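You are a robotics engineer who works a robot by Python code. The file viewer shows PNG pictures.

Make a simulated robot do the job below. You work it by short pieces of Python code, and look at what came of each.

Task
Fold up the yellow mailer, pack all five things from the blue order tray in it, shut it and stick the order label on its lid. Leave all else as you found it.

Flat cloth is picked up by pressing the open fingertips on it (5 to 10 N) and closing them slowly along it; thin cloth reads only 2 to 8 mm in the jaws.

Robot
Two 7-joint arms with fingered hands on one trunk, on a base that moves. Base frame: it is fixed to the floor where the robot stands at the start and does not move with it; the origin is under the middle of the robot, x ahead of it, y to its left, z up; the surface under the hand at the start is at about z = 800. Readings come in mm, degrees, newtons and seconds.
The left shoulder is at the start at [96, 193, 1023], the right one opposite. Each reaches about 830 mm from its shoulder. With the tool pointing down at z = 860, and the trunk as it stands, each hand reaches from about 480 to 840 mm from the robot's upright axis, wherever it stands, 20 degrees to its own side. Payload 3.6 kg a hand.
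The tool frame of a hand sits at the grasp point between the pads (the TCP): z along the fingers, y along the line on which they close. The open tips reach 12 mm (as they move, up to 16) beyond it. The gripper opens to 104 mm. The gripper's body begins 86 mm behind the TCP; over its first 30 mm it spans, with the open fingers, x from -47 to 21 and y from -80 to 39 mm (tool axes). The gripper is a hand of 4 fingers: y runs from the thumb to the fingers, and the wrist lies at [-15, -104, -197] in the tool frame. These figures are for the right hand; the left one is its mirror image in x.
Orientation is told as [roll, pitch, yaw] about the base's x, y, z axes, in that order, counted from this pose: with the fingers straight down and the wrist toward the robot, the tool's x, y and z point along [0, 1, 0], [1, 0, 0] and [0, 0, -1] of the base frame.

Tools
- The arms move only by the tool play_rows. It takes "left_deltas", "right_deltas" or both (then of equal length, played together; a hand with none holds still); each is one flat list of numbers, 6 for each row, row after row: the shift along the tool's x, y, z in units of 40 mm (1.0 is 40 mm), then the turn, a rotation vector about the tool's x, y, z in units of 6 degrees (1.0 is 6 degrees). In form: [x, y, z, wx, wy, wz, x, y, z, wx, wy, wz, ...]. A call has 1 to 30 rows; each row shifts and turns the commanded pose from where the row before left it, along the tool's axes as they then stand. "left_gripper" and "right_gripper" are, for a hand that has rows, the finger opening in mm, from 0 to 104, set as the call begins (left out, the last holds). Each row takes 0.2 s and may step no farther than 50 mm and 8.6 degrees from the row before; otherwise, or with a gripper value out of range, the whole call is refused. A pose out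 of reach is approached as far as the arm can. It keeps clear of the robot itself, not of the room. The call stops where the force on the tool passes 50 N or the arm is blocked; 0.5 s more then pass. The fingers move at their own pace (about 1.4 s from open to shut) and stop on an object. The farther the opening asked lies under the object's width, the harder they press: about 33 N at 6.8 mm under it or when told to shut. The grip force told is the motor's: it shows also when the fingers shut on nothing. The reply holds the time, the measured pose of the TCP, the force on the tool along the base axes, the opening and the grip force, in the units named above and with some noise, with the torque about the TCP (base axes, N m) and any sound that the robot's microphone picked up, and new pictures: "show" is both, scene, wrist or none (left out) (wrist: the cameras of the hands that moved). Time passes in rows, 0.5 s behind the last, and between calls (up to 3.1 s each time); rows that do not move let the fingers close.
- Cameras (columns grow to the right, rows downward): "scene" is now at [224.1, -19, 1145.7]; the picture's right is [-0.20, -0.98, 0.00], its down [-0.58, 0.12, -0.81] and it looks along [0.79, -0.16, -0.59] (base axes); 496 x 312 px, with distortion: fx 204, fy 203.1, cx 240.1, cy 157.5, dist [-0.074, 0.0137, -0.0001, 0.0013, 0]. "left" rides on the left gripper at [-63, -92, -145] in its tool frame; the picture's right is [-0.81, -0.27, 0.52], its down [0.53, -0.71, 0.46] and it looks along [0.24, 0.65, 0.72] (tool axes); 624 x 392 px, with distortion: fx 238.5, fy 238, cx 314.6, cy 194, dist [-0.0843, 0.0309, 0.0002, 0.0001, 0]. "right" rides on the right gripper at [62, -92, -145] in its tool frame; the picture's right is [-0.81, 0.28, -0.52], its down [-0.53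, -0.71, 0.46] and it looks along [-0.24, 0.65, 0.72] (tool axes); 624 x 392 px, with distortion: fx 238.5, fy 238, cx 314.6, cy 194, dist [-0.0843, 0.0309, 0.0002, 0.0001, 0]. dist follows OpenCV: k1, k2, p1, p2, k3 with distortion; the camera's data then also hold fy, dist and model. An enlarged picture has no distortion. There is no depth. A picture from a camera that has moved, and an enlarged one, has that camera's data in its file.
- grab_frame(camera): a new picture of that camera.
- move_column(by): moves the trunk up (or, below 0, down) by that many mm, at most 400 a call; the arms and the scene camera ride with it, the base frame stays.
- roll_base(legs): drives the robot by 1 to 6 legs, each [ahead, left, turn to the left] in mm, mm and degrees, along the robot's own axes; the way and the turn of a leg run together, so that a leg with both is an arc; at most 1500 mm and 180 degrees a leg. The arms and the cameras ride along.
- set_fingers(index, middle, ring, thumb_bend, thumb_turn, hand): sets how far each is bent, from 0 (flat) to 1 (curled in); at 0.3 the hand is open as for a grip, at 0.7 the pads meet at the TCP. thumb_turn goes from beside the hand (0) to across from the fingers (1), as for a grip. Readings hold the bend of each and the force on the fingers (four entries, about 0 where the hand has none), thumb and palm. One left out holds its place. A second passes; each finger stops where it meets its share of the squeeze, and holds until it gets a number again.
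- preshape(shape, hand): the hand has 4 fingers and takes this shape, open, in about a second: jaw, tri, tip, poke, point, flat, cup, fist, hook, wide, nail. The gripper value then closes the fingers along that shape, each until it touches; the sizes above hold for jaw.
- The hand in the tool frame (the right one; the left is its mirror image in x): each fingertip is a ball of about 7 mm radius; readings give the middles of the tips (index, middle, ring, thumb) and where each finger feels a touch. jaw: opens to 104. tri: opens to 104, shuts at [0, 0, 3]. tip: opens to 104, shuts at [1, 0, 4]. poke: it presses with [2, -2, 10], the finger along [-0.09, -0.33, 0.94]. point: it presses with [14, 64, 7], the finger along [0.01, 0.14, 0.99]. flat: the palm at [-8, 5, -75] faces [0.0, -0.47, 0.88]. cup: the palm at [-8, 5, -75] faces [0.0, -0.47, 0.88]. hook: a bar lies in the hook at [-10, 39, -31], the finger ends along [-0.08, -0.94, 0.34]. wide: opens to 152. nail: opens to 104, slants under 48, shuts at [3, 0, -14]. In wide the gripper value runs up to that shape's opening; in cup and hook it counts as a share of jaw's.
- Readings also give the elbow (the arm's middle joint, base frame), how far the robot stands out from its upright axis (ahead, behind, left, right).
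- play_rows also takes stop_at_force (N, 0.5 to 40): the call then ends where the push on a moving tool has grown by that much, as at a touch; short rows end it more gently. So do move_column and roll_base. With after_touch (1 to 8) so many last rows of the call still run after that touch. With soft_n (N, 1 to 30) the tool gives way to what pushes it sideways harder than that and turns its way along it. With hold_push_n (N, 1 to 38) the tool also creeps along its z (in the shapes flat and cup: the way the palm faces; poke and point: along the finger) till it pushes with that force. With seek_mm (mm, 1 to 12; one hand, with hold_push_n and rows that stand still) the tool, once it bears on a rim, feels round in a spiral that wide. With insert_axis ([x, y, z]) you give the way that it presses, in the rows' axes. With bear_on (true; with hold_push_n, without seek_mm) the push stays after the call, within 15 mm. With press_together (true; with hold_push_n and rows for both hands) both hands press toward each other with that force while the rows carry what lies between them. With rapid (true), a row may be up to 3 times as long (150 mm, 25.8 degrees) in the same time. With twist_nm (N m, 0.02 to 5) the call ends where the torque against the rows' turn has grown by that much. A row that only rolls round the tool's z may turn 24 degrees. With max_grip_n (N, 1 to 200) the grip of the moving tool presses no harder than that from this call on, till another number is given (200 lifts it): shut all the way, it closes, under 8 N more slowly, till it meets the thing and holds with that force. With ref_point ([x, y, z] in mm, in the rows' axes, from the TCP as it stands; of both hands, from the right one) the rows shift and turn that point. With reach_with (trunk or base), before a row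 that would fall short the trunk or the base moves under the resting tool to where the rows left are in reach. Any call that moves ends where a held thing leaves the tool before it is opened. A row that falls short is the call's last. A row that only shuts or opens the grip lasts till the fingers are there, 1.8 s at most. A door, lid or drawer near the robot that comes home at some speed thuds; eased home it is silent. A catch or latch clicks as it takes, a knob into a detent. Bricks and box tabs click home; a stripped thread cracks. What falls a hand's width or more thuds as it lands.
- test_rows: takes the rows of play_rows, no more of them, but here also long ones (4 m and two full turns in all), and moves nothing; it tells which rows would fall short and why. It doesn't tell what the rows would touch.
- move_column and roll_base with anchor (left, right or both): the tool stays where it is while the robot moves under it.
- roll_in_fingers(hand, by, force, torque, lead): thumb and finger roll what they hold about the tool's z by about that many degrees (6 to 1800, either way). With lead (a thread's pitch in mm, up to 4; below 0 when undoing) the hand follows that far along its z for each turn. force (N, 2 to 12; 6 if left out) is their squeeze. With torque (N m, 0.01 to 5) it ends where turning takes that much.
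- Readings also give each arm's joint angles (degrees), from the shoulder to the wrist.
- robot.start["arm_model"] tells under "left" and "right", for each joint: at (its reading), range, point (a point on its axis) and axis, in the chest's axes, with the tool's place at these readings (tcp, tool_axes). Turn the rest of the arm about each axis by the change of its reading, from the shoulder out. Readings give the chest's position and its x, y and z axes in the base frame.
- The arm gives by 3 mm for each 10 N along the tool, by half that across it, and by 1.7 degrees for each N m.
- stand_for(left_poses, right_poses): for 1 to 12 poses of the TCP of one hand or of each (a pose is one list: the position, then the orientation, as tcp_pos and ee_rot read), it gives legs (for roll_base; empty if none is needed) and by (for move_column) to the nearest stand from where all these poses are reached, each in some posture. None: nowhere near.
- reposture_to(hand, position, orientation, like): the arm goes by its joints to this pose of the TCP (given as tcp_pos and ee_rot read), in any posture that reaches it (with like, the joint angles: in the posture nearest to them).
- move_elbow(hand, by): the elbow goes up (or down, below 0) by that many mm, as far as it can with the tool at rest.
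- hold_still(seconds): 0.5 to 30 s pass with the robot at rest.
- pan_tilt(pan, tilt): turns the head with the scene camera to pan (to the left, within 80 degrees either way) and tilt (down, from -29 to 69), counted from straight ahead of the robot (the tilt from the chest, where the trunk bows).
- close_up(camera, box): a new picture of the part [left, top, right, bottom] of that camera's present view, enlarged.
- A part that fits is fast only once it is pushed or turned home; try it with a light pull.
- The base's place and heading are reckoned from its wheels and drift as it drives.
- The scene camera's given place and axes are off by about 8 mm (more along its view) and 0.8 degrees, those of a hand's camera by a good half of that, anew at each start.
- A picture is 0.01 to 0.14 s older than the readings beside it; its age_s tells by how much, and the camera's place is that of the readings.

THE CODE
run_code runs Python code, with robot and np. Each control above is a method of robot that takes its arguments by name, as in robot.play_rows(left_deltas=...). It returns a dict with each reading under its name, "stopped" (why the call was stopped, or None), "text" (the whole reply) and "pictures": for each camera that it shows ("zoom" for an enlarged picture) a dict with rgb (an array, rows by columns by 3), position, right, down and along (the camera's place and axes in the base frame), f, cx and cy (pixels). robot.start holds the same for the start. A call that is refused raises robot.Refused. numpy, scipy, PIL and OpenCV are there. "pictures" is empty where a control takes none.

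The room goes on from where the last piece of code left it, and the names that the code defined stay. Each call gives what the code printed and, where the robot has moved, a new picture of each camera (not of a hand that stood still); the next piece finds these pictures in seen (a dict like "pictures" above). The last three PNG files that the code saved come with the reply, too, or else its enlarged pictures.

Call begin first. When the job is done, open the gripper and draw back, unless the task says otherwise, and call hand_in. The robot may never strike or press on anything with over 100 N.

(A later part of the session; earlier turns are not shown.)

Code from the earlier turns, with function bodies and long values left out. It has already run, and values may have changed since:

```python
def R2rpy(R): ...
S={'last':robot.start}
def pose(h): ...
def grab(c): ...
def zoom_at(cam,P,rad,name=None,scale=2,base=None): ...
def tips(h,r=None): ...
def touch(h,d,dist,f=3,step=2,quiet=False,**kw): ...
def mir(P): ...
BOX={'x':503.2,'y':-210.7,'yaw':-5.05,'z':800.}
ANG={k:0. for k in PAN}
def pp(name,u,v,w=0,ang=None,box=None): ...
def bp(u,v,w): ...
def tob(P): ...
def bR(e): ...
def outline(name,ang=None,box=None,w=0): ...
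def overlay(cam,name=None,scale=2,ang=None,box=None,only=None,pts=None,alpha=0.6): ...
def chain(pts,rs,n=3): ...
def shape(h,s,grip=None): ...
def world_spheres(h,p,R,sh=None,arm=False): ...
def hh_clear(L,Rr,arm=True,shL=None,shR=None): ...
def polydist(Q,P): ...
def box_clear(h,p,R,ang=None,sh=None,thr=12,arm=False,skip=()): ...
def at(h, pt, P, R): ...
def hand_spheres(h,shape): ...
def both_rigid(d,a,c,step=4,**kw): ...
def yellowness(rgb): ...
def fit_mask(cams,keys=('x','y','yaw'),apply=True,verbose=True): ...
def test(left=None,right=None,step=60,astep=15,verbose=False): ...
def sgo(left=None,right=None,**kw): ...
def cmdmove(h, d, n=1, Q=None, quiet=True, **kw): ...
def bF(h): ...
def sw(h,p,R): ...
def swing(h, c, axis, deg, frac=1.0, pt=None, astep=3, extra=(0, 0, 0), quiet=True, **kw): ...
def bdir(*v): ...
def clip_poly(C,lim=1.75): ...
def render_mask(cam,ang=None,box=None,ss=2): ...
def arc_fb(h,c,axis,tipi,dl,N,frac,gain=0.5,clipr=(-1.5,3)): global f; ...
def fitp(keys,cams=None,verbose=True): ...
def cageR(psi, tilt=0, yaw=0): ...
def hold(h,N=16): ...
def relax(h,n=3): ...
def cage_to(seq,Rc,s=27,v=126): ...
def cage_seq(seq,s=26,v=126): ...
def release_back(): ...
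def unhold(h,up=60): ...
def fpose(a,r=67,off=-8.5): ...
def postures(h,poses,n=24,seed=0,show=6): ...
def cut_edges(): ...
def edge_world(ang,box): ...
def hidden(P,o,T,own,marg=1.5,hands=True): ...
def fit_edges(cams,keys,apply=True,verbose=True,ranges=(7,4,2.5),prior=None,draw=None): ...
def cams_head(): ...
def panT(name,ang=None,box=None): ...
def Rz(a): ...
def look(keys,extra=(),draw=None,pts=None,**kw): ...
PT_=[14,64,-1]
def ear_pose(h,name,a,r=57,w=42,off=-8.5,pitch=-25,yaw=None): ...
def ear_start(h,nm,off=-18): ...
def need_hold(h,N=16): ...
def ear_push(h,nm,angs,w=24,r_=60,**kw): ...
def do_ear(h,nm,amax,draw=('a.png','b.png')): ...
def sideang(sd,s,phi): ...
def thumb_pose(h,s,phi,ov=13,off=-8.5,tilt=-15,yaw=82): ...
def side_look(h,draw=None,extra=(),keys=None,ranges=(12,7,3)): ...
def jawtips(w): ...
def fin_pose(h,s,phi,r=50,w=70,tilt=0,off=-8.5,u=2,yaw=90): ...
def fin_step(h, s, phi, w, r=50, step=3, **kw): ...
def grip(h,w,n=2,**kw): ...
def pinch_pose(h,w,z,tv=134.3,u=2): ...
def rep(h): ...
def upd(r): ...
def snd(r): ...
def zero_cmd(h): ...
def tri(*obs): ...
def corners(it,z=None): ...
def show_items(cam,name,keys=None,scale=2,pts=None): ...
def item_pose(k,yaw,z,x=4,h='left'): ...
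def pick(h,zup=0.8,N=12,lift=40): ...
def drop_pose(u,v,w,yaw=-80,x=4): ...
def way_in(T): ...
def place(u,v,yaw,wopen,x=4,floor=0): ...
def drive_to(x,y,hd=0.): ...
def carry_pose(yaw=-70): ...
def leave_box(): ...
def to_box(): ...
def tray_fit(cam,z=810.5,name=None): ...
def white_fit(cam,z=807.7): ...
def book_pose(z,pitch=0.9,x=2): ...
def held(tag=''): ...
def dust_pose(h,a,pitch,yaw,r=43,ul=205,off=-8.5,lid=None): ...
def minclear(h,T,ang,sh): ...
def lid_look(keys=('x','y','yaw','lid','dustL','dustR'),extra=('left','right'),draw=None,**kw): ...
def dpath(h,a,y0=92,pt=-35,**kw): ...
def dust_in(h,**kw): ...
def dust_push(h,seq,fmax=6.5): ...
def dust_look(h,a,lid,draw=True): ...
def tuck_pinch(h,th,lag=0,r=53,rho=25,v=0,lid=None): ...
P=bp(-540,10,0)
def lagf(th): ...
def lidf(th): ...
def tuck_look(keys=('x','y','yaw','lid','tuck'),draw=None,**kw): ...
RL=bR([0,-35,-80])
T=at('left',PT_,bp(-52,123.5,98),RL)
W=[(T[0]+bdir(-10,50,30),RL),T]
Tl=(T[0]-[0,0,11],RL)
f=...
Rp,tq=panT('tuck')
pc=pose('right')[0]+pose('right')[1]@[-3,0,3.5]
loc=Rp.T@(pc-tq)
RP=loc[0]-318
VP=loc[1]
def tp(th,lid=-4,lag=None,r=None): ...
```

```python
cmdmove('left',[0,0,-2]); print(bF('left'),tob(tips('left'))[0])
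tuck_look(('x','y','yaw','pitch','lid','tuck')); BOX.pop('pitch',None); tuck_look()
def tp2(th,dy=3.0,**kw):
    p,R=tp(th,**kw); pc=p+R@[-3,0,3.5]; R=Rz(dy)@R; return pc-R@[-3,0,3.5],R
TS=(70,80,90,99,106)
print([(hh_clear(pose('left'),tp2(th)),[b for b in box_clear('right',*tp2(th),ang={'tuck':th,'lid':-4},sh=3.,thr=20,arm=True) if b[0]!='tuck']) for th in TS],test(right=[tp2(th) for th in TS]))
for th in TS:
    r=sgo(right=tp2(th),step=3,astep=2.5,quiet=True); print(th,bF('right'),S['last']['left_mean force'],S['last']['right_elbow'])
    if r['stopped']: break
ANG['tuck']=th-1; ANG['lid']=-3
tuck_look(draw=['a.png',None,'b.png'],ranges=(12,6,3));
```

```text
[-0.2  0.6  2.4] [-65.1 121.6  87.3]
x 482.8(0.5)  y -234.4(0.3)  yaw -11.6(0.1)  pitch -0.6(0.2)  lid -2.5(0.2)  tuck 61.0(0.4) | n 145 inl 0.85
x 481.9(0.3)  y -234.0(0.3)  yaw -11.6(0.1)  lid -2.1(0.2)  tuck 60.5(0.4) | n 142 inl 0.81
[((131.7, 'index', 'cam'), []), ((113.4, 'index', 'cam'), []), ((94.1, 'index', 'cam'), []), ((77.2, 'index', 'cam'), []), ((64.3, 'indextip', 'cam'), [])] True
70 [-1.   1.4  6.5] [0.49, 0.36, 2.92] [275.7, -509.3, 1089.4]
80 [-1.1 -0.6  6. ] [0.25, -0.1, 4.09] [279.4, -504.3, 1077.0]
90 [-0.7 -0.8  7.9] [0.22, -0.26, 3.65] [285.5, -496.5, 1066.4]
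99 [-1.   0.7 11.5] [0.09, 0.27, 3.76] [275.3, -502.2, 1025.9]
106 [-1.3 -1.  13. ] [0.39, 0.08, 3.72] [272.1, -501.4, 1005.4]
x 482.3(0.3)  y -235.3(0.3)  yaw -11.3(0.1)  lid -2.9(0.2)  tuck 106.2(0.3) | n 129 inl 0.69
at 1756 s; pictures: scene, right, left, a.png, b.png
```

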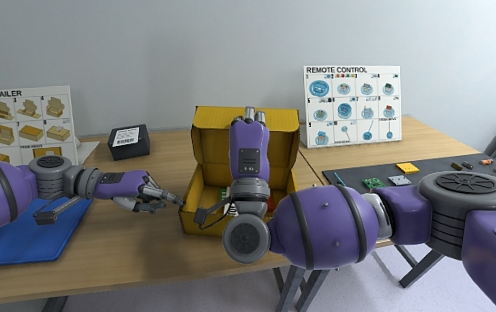

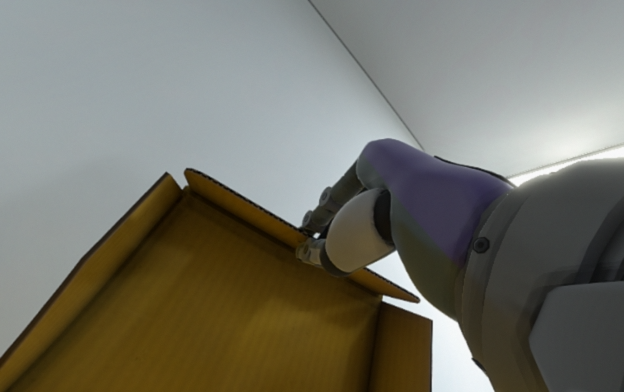

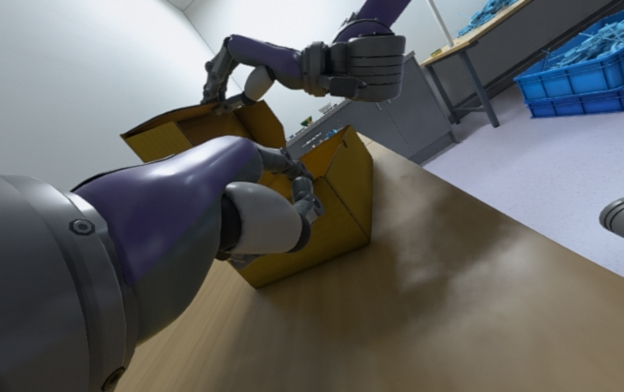

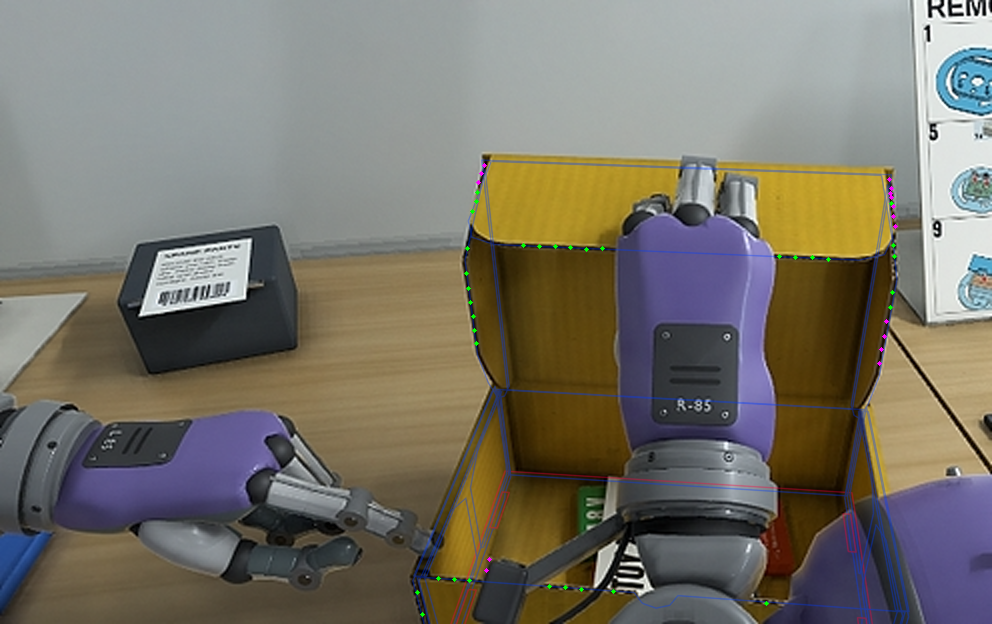

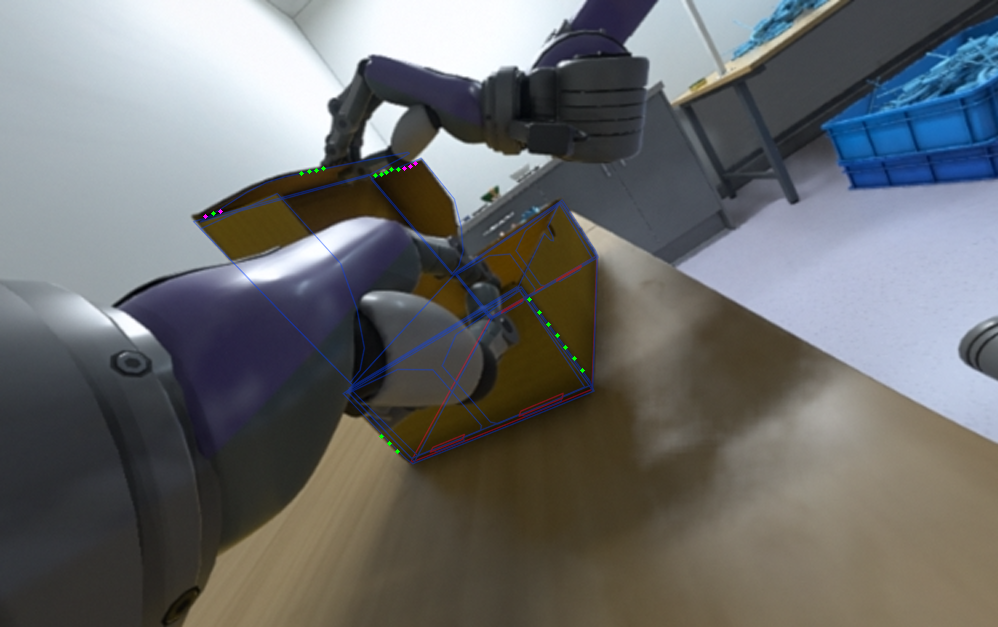

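```python
for th,lag in ((98,9),(90,4),(82,0),(75,-2)):
    r=sgo(right=tp2(th,lag=lag,lid=-2),step=3,astep=2.5,quiet=True); f=bF('right'); print(th,f)
    if f[2]<0.3: break
grip('right',44,n=4,max_grip_n=200); print(bF('right'))
p,R=pose('right'); sgo(right=(p-R[:,2]*55,R),step=8,quiet=True)
ANG['tuck']=72; ANG['lid']=-2
tuck_look(('x','y','yaw','lid','tuck','dustL','dustR'),draw=['a.png',None,'b.png'],ranges=(12,6,3));
```

```text
98 [-0.7  1.   9.6]
90 [-0.7  3.2  4.3]
82 [0.6 3.2 1.2]
75 [0.1 2.8 0.6]
[-0.3 -0.3  0. ]
x 482.2(0.4)  y -233.3(0.5)  yaw -11.7(0.2)  lid -9.0(0.5)  tuck 81.8(0.7)  dustL 95.5(0.3)  dustR 88.6(0.3) | n 122 inl 0.78
at 1767 s; pictures: scene, right, left, a.png, b.png
```

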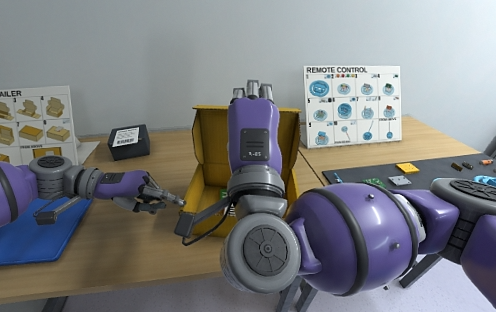

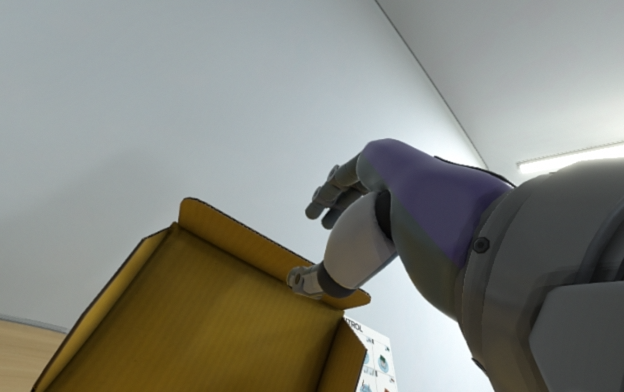

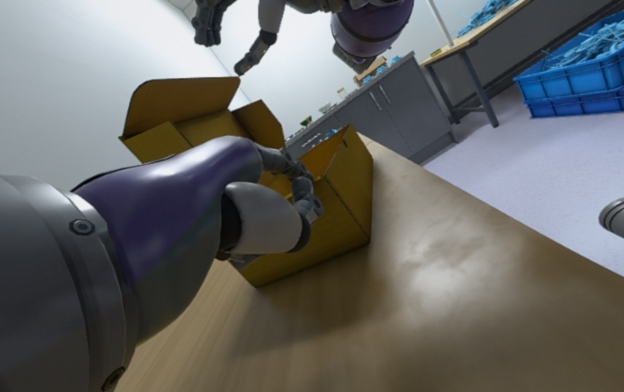

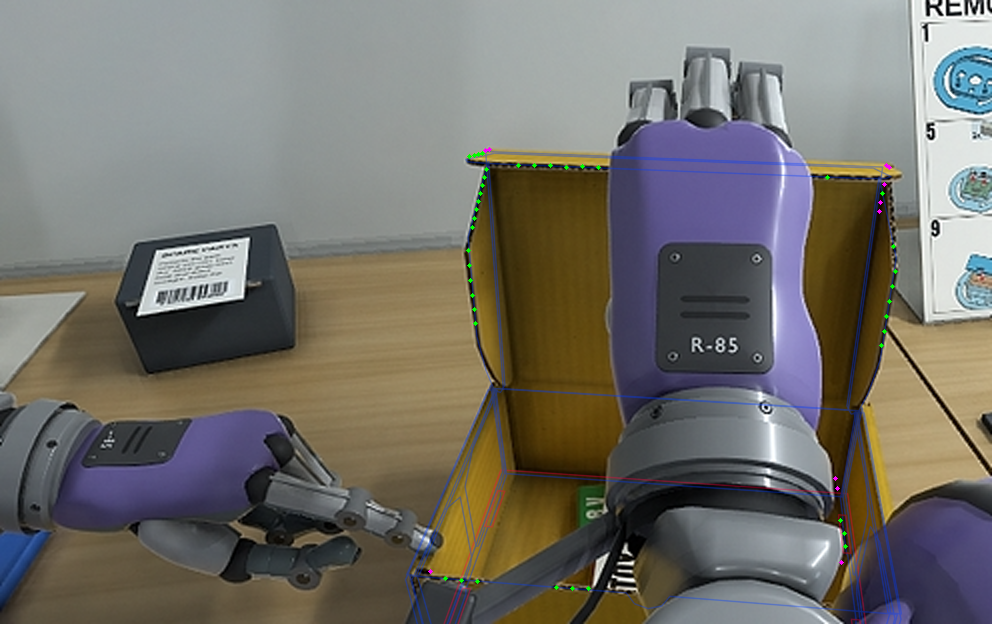

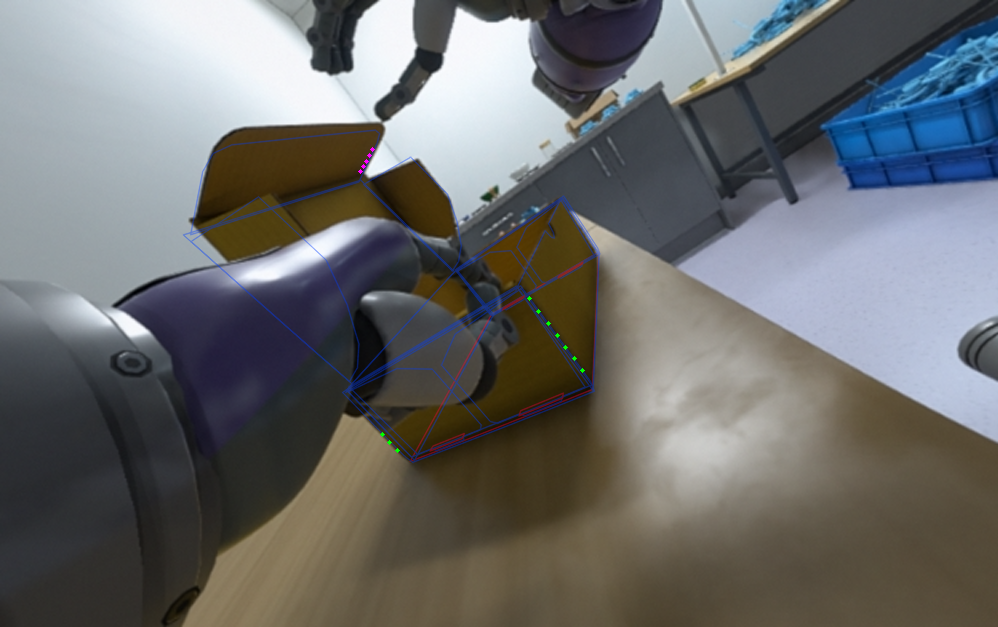

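```python
cmdmove('left',[0,0,20],n=4); p,R=pose('left')
sgo(left=[(p+bdir(0,40,30),R),(bp(-10,290,190),bR([0,-15,-65]))],step=20,quiet=True)
p,R=pose('right')
sgo(right=[(p+bdir(-25,-60,10),bR([0,-55,15])),(bp(-110,-250,230),bR([0,-20,45]))],step=20,quiet=True)
shape('right','point')
P=bp(-455,0,0); drive_to(P[0],P[1],BOX['yaw']); upd(robot.pan_tilt(pan=0,tilt=40))
ANG.update(lid=-3,tuck=74,dustL=94,dustR=91)
lid_look(('x','y','yaw','lid','tuck','dustL','dustR'),draw=[None,'a.png','b.png','c.png'],ranges=(8,5,3));
```

```text
right hand would fall short: row 2, 3, 4, 5, 6 (row 2: joint 4 at its end (1 is at the shoulder); short by 29.0 mm and 10.0 degrees; another posture of the arm reaches the last pose; with reach_with the robot looks for a place from which the rows are in reach)
right 
Traceback (most recent call last):
  File "code176", line 4, in <module>
    sgo(right=[(p+bdir(-25,-60,10),bR([0,-55,15])),(bp(-110,-250,230),bR([0,-20,45]))],step=20,quiet=True)
    ~~~^^^^^^^^^^^^^^^^^^^^^^^^^^^^^^^^^^^^^^^^^^^^^^^^^^^^^^^^^^^^^^^^^^^^^^^^^^^^^^^^^^^^^^^^^^^^^^^^^^^
  File "code28", line 14, in sgo
    assert test(left=left,right=right),'out of reach'
           ~~~~^^^^^^^^^^^^^^^^^^^^^^^
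AssertionError: out of reach
at 1770 s; pictures: scene, left
```

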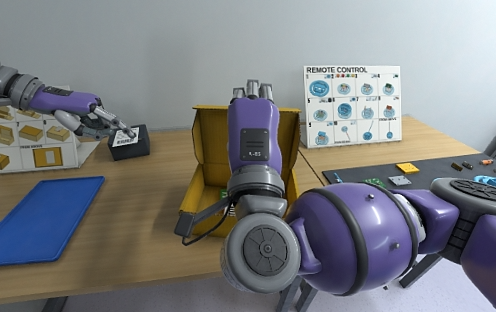

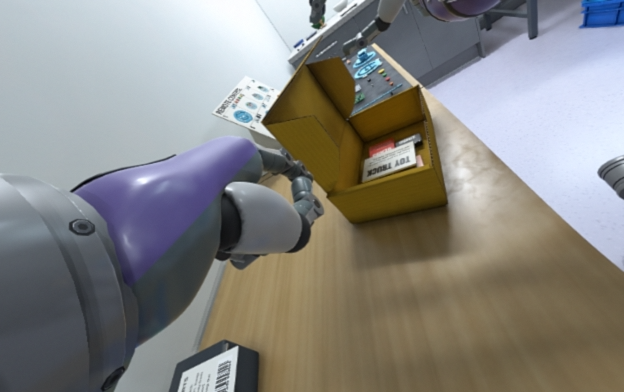

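```python
p,R=pose('right'); print(tob(p),R2rpy(R))
W=[(bp(-22,0,300),bR([0,-45,15])),(bp(-15,-60,320),bR([0,-25,45])),(bp(-40,-200,300),bR([0,-20,62])),(bp(-50,-270,230),bR([0,-20,62]))]
print([(sw('right',*w),box_clear('right',*w,thr=15,arm=True)) for w in W])
sgo(right=W,step=18,quiet=True)
shape('right','point')
P=bp(-465,0,0); drive_to(P[0],P[1],BOX['yaw']); upd(robot.pan_tilt(pan=0,tilt=40))
ANG.update(lid=-3,tuck=74,dustL=94,dustR=91)
lid_look(('x','y','yaw','lid','tuck','dustL','dustR'),draw=[None,'a.png','b.png','c.png'],ranges=(8,5,3));
```

```text
[-17.2  -5.7 264.5] [ -0.8 -74.9  -7.3]
[(289, []), (363, []), (400, []), (396, [])]
at [26.6, -140.2, -11.8] None
x 480.8(0.2)  y -238.7(0.3)  yaw -11.4(0.1)  lid -5.9(0.2)  tuck 77.2(0.4)  dustL 92.9(0.3)  dustR 93.7(0.4) | n 211 inl 0.79
at 1780 s; pictures: scene, right, left, a.png, b.png, c.png
```

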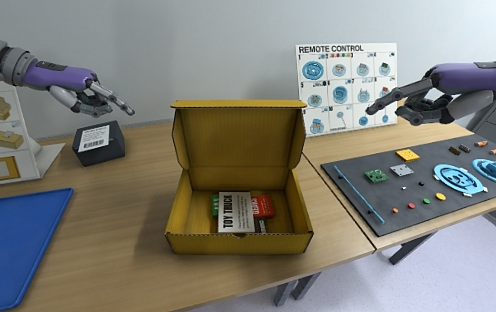

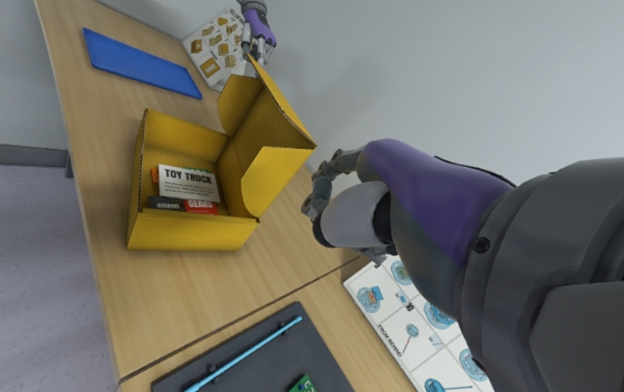

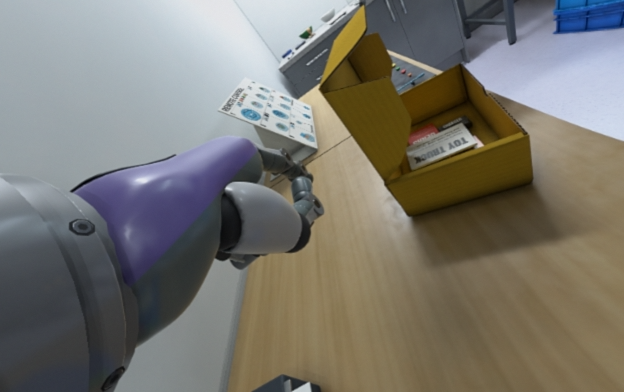

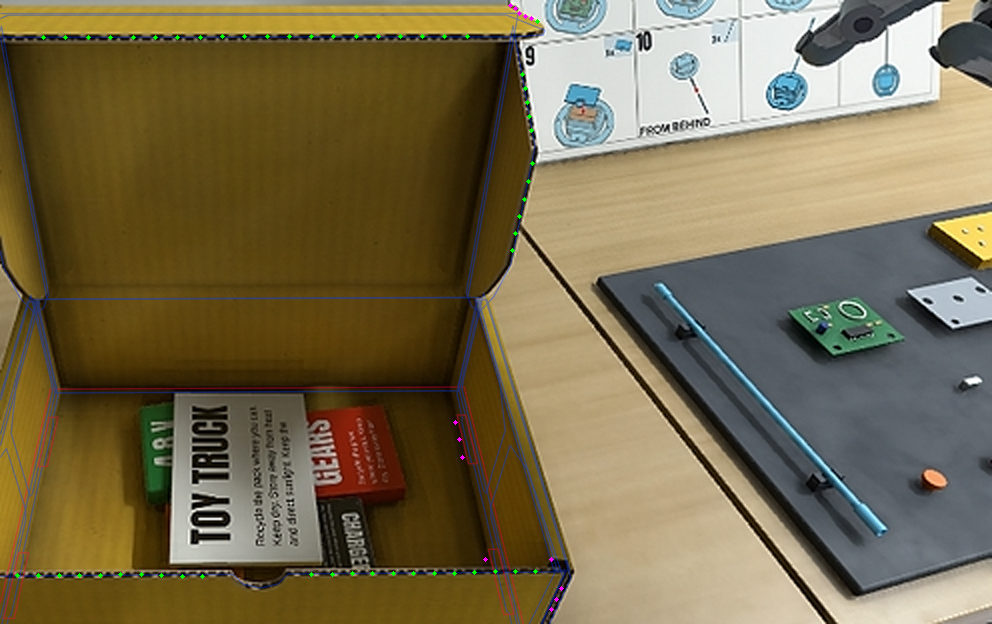

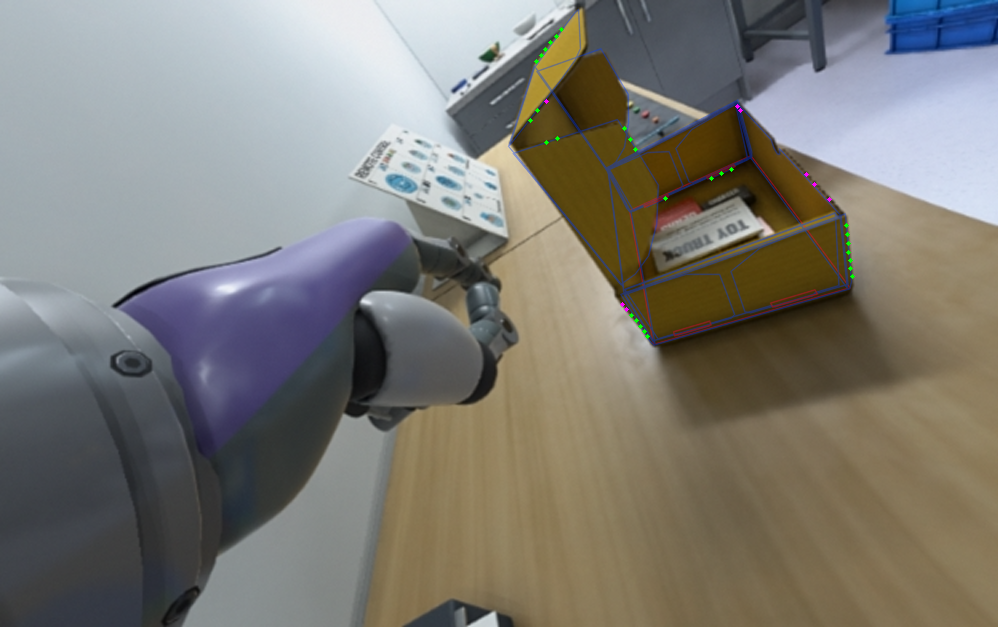

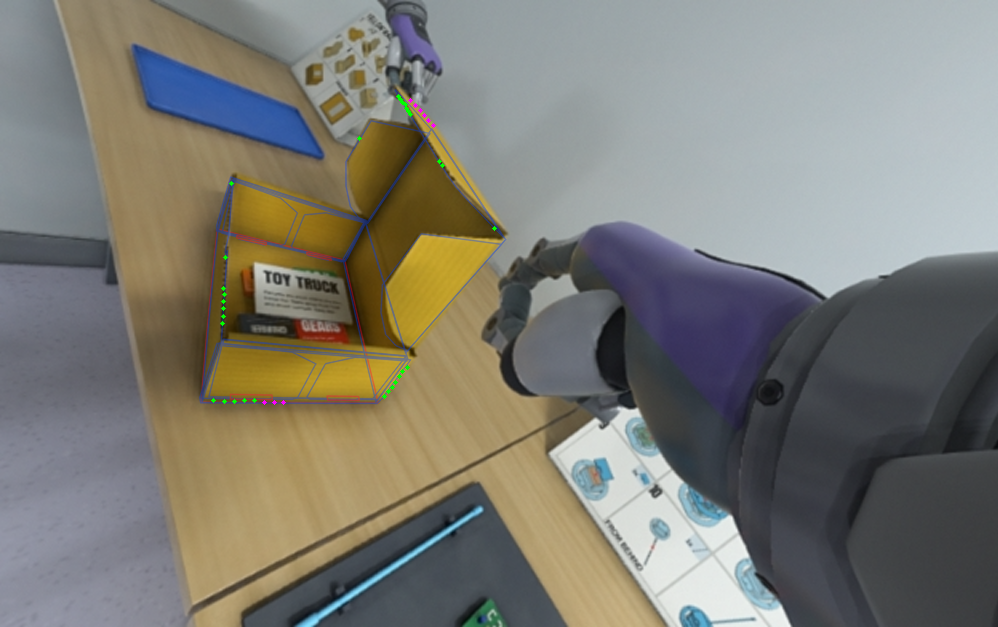

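```python
def tkf(b,th,r=48,off=-8.5,v=0):
    pt=np.interp(b,[0,60],[-25,-48]); yw=np.interp(b,[0,60],[50,42])
    return at('right',PT_,pp('tuck',318+r,v,off,{'lid':b,'tuck':th}),bR([0,pt,yw]))
def ldf(b,r=55,off=-8.5,v=10,pt=-15,yw=-92):
    return at('left',PT_,pp('lid',159.5+r,v,off,{'lid':b}),bR([0,pt,yw]))
def cl(h,T,ang,thr=12): return [x for x in box_clear(h,*T,ang=ang,sh='point',thr=thr,arm=True) if x[1]!='indextip' or x[0] not in ('tuck','lid')]
PATH=[(-6,77),(-5,94),(15,94),(30,94),(45,94),(58,100),(62,107),(70,107)]
for b,th in PATH:
    T=tkf(b,th); print(b,th,sw('right',*T),cl('right',T,{'lid':b,'tuck':th}),'tip',tob(pp('tuck',390,50,0,{'lid':b,'tuck':th})),'finger',tob(T[0]+T[1]@PT_))
T0=tkf(-6,77,off=-25); WR=[(T0[0]+bdir(-10,-90,45),T0[1]),T0]
print(test(right=WR+[tkf(*a) for a in PATH]))
for pt in (-5,-15,-30):
  for yw in (-85,-95):
    print(pt,yw,[(sw('left',*ldf(b,pt=pt,yw=yw)),cl('left',ldf(b,pt=pt,yw=yw),{'lid':b,'tuck':95},10),hh_clear(ldf(b,pt=pt,yw=yw),tkf(b,95))[0]) for b in (45,62)],test(left=[ldf(45,off=-50,v=60,pt=pt,yw=yw),ldf(45,pt=pt,yw=yw),ldf(85,pt=pt,yw=yw)]))
```

```text
-6 77 315 [('tuck', 'index', 9), ('tuck', 'middle', -1), ('tuck', 'middletip', 4), ('tuck', 'ring', 2), ('tuck', 'ringtip', 5), ('tuck', 'thumb', 7), ('tuck', 'thumbtip', 2)] tip [ 29.5  50.  258.7] finger [ 54.9   0.  258.9]
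-5 94 304 [('tuck', 'index', 11), ('tuck', 'middle', 6), ('tuck', 'middletip', 12), ('tuck', 'ring', 8), ('tuck', 'thumb', 12), ('tuck', 'thumbtip', 10)] tip [ 23.1  50.  236.7] finger [ 47.3  -0.  244.8]
15 94 229 [('tuck', 'index', 12), ('tuck', 'middle', 10), ('tuck', 'ring', 8)] tip [-27.5  50.  207.3] finger [ -7.5  -0.  223.1]
30 94 184 [('tuck', 'index', 11), ('tuck', 'middle', 11), ('tuck', 'ring', 5)] tip [-57.1  50.  174.7] finger [-41.9   0.  195.2]
45 94 172 [('tuck', 'index', 11), ('tuck', 'middle', 12), ('tuck', 'ring', 5)] tip [-77.3  50.  135.6] finger [-67.9   0.  159.3]
58 100 198 [('tuck', 'index', 10), ('tuck', 'ring', 7)] tip [-79.2  50.   95.4] finger [-78.1  -0.  120.8]
62 107 213 [('front', 'ring', 10), ('tuck', 'index', 9), ('tuck', 'ring', 10)] tip [-71.4  50.   82.1] finger [-75.2  -0.  107.3]
70 107 229 [('front', 'index', 6), ('front', 'indextip', 3), ('front', 'middle', 8), ('front', 'ring', 1), ('tuck', 'index', 8), ('tuck', 'ring', 11)] tip [-70.4  50.   60.8] finger [-77.6   0.   85.2]
right hand would fall short: row 9, 10, 11, 12, 13, 14 (row 9: joint 4 at its end (1 is at the shoulder); short by 11.0 mm and 1.0 degrees; the last pose is in reach with the trunk moved by 50.0 mm; with reach_with the robot looks for a place from which the rows are in reach)
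right 
False
-5 -85 [(435, [('lid', 'index', 10), ('lid', 'thumb', 9), ('lid', 'thumbtip', 10)], 101.9), (423, [], 107.0)] True
-5 -95 [(467, [], 104.5), (455, [], 107.0)] True
-15 -85 [(433, [('lid', 'index', 9), ('lid', 'thumb', 3), ('lid', 'thumbtip', 4)], 103.7), (422, [('lid', 'thumb', 8), ('lid', 'thumbtip', 9)], 107.0)] True
-15 -95 [(470, [('lid', 'index', 10), ('lid', 'thumb', 9), ('lid', 'thumbtip', 10)], 105.3), (459, [], 107.0)] True
-30 -85 [(440, [('lid', 'index', 8), ('lid', 'thumb', -8), ('lid', 'thumbtip', -6), ('dustL', 'thumb', -3)], 104.9), (431, [('lid', 'index', 10), ('lid', 'middle', 8), ('lid', 'thumb', -6), ('lid', 'thumbtip', -3), ('dustL', 'thumb', 0)], 107.0)] True
-30 -95 [(481, [('lid', 'index', 9), ('lid', 'thumb', -1), ('lid', 'thumbtip', 1), ('dustL', 'thumb', 7)], 106.4), (471, [('lid', 'thumb', -1), ('lid', 'thumbtip', 1), ('dustL', 'thumb', 6)], 107.0)] True
at 1780 s; pictures: scene
```

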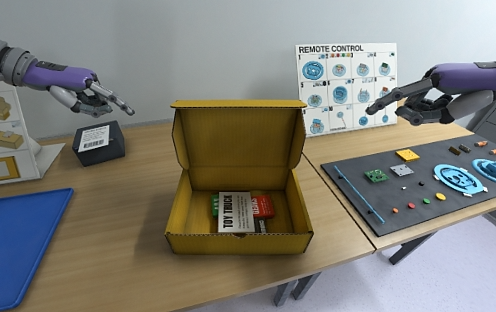

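```python
def swb(h,T,ub):
    sh=bp(ub+84,-193 if h=='right' else 193,285); w=T[0]+T[1]@[-15 if h=='right' else 15,-104,-197]; return int(np.linalg.norm(w-sh))
def mc(h,T,ang):
    c=[x[2] for x in box_clear(h,*T,ang=ang,sh='point',thr=30) if x[1] not in ('indextip','index')]; return min(c) if c else 30
for b,th in [(-6,77),(15,94),(30,94),(45,94),(62,107),(69,107)]:
    out=[]
    for pt in (0,-15,-30,-45):
        for yw in (10,25,40,55):
            T=at('right',PT_,pp('tuck',366,0,-8.5,{'lid':b,'tuck':th}),bR([0,pt,yw])); out.append('%d/%d:%d,%d'%(pt,yw,mc('right',T,{'lid':b,'tuck':th}),swb('right',T,-555)))
    print(b,' '.join(out))
```

```text
-6 0/10:17,425 0/25:17,432 0/40:17,453 0/55:17,485 -15/10:11,365 -15/25:10,373 -15/40:9,401 -15/55:8,443 -30/10:7,321 -30/25:1,329 -30/40:-4,363 -30/55:-8,414 -45/10:6,302 -45/25:0,310 -45/40:-7,347 -45/55:-9,403
15 0/10:30,357 0/25:30,362 0/40:30,383 0/55:29,415 -15/10:28,300 -15/25:27,304 -15/40:24,331 -15/55:18,374 -30/10:21,260 -30/25:17,263 -30/40:12,296 -30/55:6,349 -45/10:14,249 -45/25:6,252 -45/40:-4,288 -45/55:-9,343
30 0/10:30,318 0/25:30,322 0/40:30,342 0/55:23,373 -15/10:30,264 -15/25:30,265 -15/40:24,291 -15/55:15,335 -30/10:28,229 -30/25:24,229 -30/40:14,261 -30/55:4,314 -45/10:21,227 -45/25:13,227 -45/40:2,260 -45/55:-9,315
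45 0/10:30,286 0/25:30,288 0/40:27,307 0/55:15,340 -15/10:30,236 -15/25:30,236 -15/40:23,261 -15/55:10,305 -30/10:30,211 -30/25:29,208 -30/40:16,238 -30/55:2,290 -45/10:28,222 -45/25:19,218 -45/40:6,248 -45/55:-7,300
62 0/10:30,272 0/25:25,273 0/40:10,293 0/55:-4,326 -15/10:30,231 -15/25:30,230 -15/40:15,255 -15/55:-2,299 -30/10:30,222 -30/25:30,218 -30/40:16,246 -30/55:-2,295 -45/10:30,246 -45/25:25,242 -45/40:13,268 -45/55:-5,316
69 0/10:30,269 0/25:19,270 0/40:4,290 0/55:-8,323 -15/10:30,233 -15/25:29,231 -15/40:13,256 -15/55:-5,299 -30/10:30,229 -30/25:25,225 -30/40:12,251 -30/55:-3,299 -45/10:30,258 -45/25:20,253 -45/40:3,278 -45/55:-9,324
at 1780 s; pictures: none, as the robot has not moved
```

```python
P=bp(-562,-35,0); drive_to(P[0],P[1],BOX['yaw'])
lid_look(('x','y','yaw','lid','tuck'),ranges=(8,5,3))
def tkf(b,th,r=48,off=-8.5,v=0):
    pt=np.interp(b,[0,60],[-3,-7]); yw=np.interp(b,[0,45,62],[36,36,32])
    return at('right',PT_,pp('tuck',318+r,v,off,{'lid':b,'tuck':th}),bR([0,pt,yw]))
def ldf(b,r=55,off=-8.5,v=10,pt=-3,yw=-87):
    return at('left',PT_,pp('lid',159.5+r,v,off,{'lid':b}),bR([0,pt,yw]))
for b,th in PATH:
    T=tkf(b,th); print(b,th,sw('right',*T),cl('right',T,{'lid':b,'tuck':th}))
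T0=tkf(ANG['lid'],ANG['tuck'],off=-25); WR=[(bp(-50,-170,320),bR([0,-8,50])),(T0[0]+bdir(-10,-20,35),T0[1]),T0]
print([cl('right',w,None) for w in WR],test(right=WR+[tkf(*a) for a in PATH]))
print([(sw('left',*ldf(b)),cl('left',ldf(b),{'lid':b,'tuck':95},10),hh_clear(ldf(b),tkf(b,95))[0]) for b in (45,62)],test(left=[ldf(45,off=-50,v=60),ldf(45),ldf(88)]))
```

```text
at [-70.1, -164.6, -11.6] None
x 481.8(0.3)  y -238.2(0.3)  yaw -11.3(0.1)  lid -6.2(0.4)  tuck 77.5(0.6) | n 190 inl 0.83
-6 77 447 []
-5 94 435 []
15 94 374 []
30 94 330 []
45 94 294 [('tuck', 'index', 10)]
58 100 274 [('tuck', 'index', 7)]
62 107 275 [('tuck', 'index', 5)]
70 107 273 [('front', 'indextip', 5), ('tuck', 'index', 3)]
[[], [], []] True
left hand would fall short: row 3 (row 3: joint 2 at its end (1 is at the shoulder); short by 13.0 mm and 2.0 degrees; another posture of the arm reaches the last pose; with reach_with the robot looks for a place from which the rows are in reach)
left 
[(543, [], 102.6), (531, [], 107.0)] False
at 1782 s; pictures: scene, right, left, 2352_zoom.png, 2353_zoom.png
```

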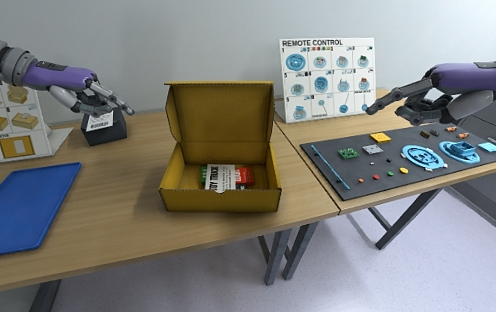

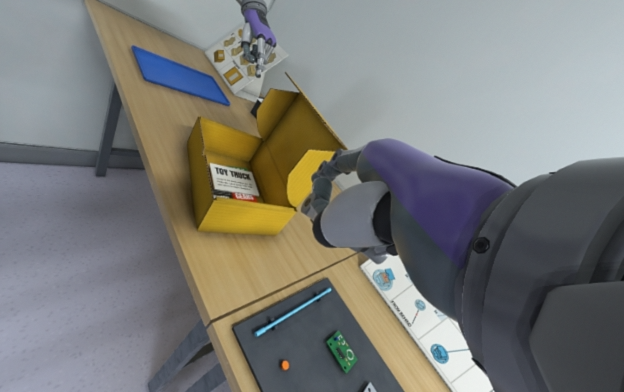

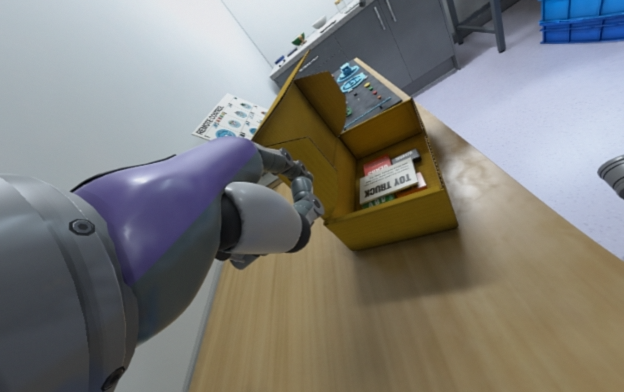

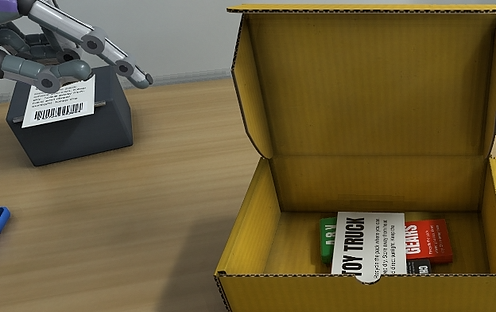

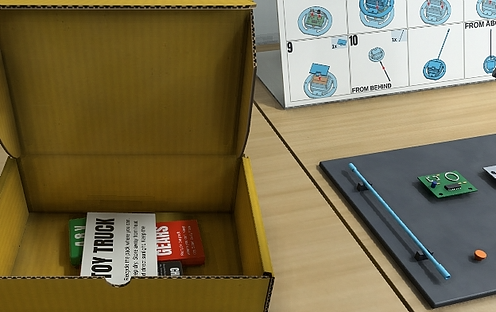

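```python
print(S['last']['left_joint angles'],S['last']['left_elbow'])
sgo(left=(bp(0,240,190),bR([0,-8,-78])),step=20,quiet=True); print(S['last']['left_joint angles'],S['last']['left_elbow'])
r=upd(robot.move_elbow(hand='left',by=-110)); print(r['left_joint angles'],r['left_elbow'])
print(test(left=[ldf(45,off=-50,v=60),ldf(45),ldf(62),ldf(88)]))
```

```text
[-39.2, 116.4, 77.5, 74.9, 143.2, -69.7, -66.3] [256.7, 237.1, 1125.1]
[-36.9, 120.9, 76.1, 72.5, 139.8, -77.2, -67.9] [269.9, 219.2, 1135.4]
NOTE ['left hand out of reach, approached as far as the arm can: row 1']
[-65.0, 123.4, 122.5, 72.5, 117.3, -90.1, -57.5] [285.9, 209.1, 1068.3]
left hand would fall short: row 3, 4 (row 3: joint 2 at its end (1 is at the shoulder); short by 16.0 mm and 1.0 degrees; another posture of the arm reaches the last pose; with reach_with the robot looks for a place from which the rows are in reach)
left 
False
at 1784 s; pictures: scene, left
```

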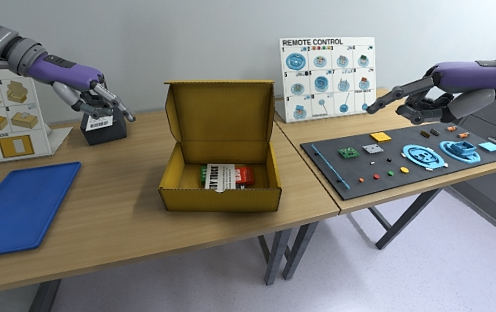

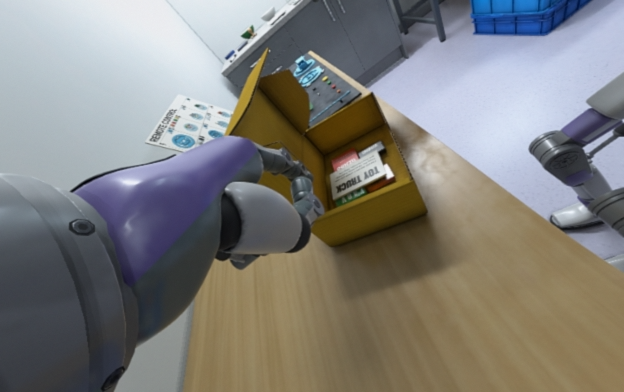

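```python
upd(robot.move_elbow(hand='left',by=50))
r=upd(robot.move_column(by=130)); print(r['chest position'],r['chest axes'],pose('left')[0],pose('right')[0])
P=bp(-515,-55,0); drive_to(P[0],P[1],BOX['yaw']); upd(robot.pan_tilt(pan=0,tilt=50))
lid_look(('x','y','yaw','lid','tuck'),ranges=(8,5,3),draw=['a.png'])
T0=tkf(ANG['lid'],ANG['tuck'],off=-25); WR=[(bp(-50,-170,340),bR([0,-8,50])),(T0[0]+bdir(-10,-20,35),T0[1]),T0]
print([sw('right',*tkf(*a)) for a in PATH],test(right=WR+[tkf(*a) for a in PATH]))
print([sw('left',*ldf(b)) for b in (45,62)],test(left=[(bp(20,240,190),bR([0,-8,-78])),ldf(45,off=-50,v=60),ldf(45),ldf(62),ldf(88)]))
print(S['last']['left_joint angles'],S['last']['left_elbow'])
```

```text
[-33.2, -174.0, 1218.3] [[0.8925, -0.1822, -0.4127], [0.2, 0.9798, 0.0], [0.4044, -0.0825, 0.9109]] [ 530.2   -2.6 1118.4] [ 338.4 -522.5 1158.4]
at [-37.3, -189.5, -11.3] None
x 481.8(0.3)  y -237.9(0.3)  yaw -11.5(0.1)  lid -6.3(0.4)  tuck 78.2(0.8) | n 210 inl 0.85
[405, 397, 342, 309, 290, 289, 296, 305] True
[538, 529] True
[-43.5, 127.0, 68.7, 63.6, 145.9, -77.9, -73.0] [296.0, 175.0, 1280.0]
at 1790 s; pictures: scene, right, left, a.png
```

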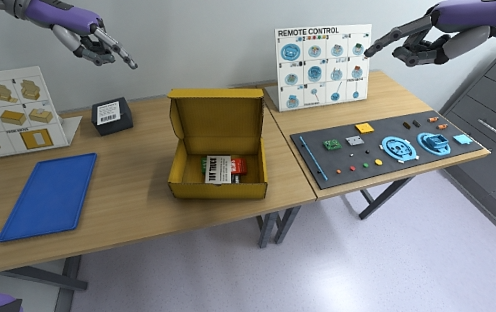

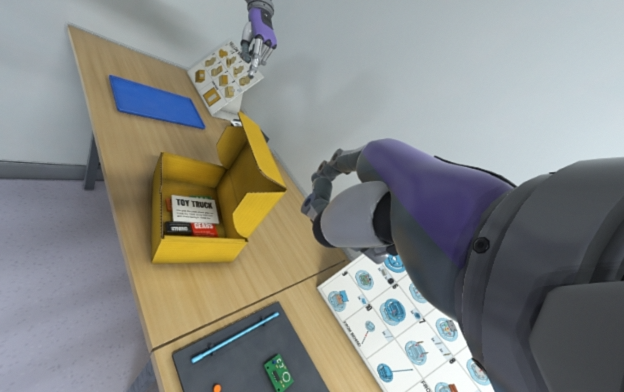

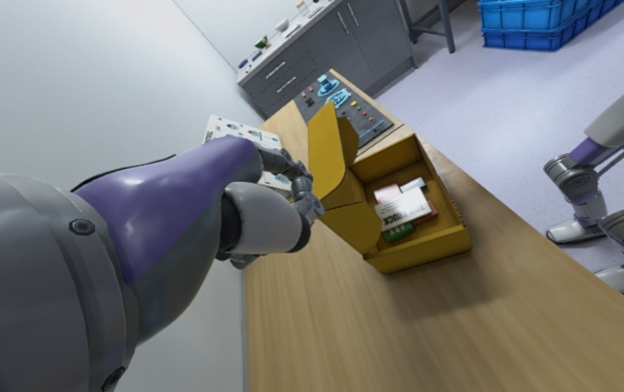

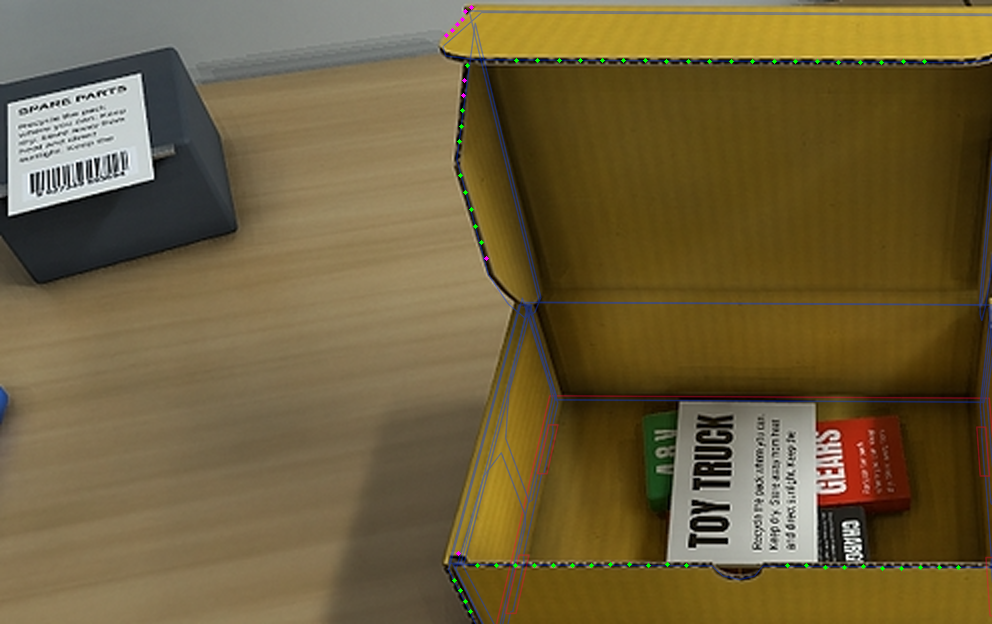

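```python
sgo(left=(bp(-5,265,160),bR([0,-8,-75])),step=20,quiet=True)
lid_look(('x','y','yaw','lid','tuck'))
T0=tkf(ANG['lid'],ANG['tuck'],off=-22); WR=[(bp(-50,-170,340),bR([0,-8,50])),(T0[0]+bdir(-10,-20,35),T0[1]),T0]
sgo(right=WR,step=18,quiet=True)
def close_look(b,th,draw=True,keys=('x','y','yaw','lid','tuck')):
    ANG['lid']=b; ANG['tuck']=th
    return look(keys,('left',),pts=((bp(0,90,110),220),(bp(0,-90,110),220)),draw=['a.png','b.png','c.png'] if draw else None,ranges=(12,6,3))
for b,th in [(-6,80),(-5,88),(-2,94),(5,94),(12,94)]:
    sgo(right=tkf(b,th),step=3.5,quiet=True); print(b,th,bF('right'))
close_look(10,95,False)
assert abs(ANG['lid']-12)<7
for b,th in [(18,94),(25,94)]:
    sgo(right=tkf(b,th),step=3.5,quiet=True); print(b,th,bF('right'))
close_look(24,95);
```

```text
x 481.6(0.3)  y -238.2(0.3)  yaw -11.4(0.1)  lid -6.3(0.4)  tuck 78.2(0.9) | n 200 inl 0.82
-6 80 [0.2 0.3 1.4]
-5 88 [-0.2  0.   1.9]
-2 94 [-0.2  0.4  2.1]
5 94 [-0.1 -0.7  2.3]
12 94 [-0.2 -1.   2.8]
x 481.2(0.3)  y -238.4(0.3)  yaw -11.5(0.1)  lid 14.3(0.1)  tuck 90.5(0.6) | n 208 inl 0.79
18 94 [-0.5  0.5  3.2]
25 94 [-1.2  0.1  3.1]
x 481.4(0.3)  y -238.1(0.4)  yaw -11.4(0.1)  lid 26.1(0.2)  tuck 96.0(0.9) | n 160 inl 0.77
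at 1812 s; pictures: scene, right, left, a.png, b.png, c.png
```

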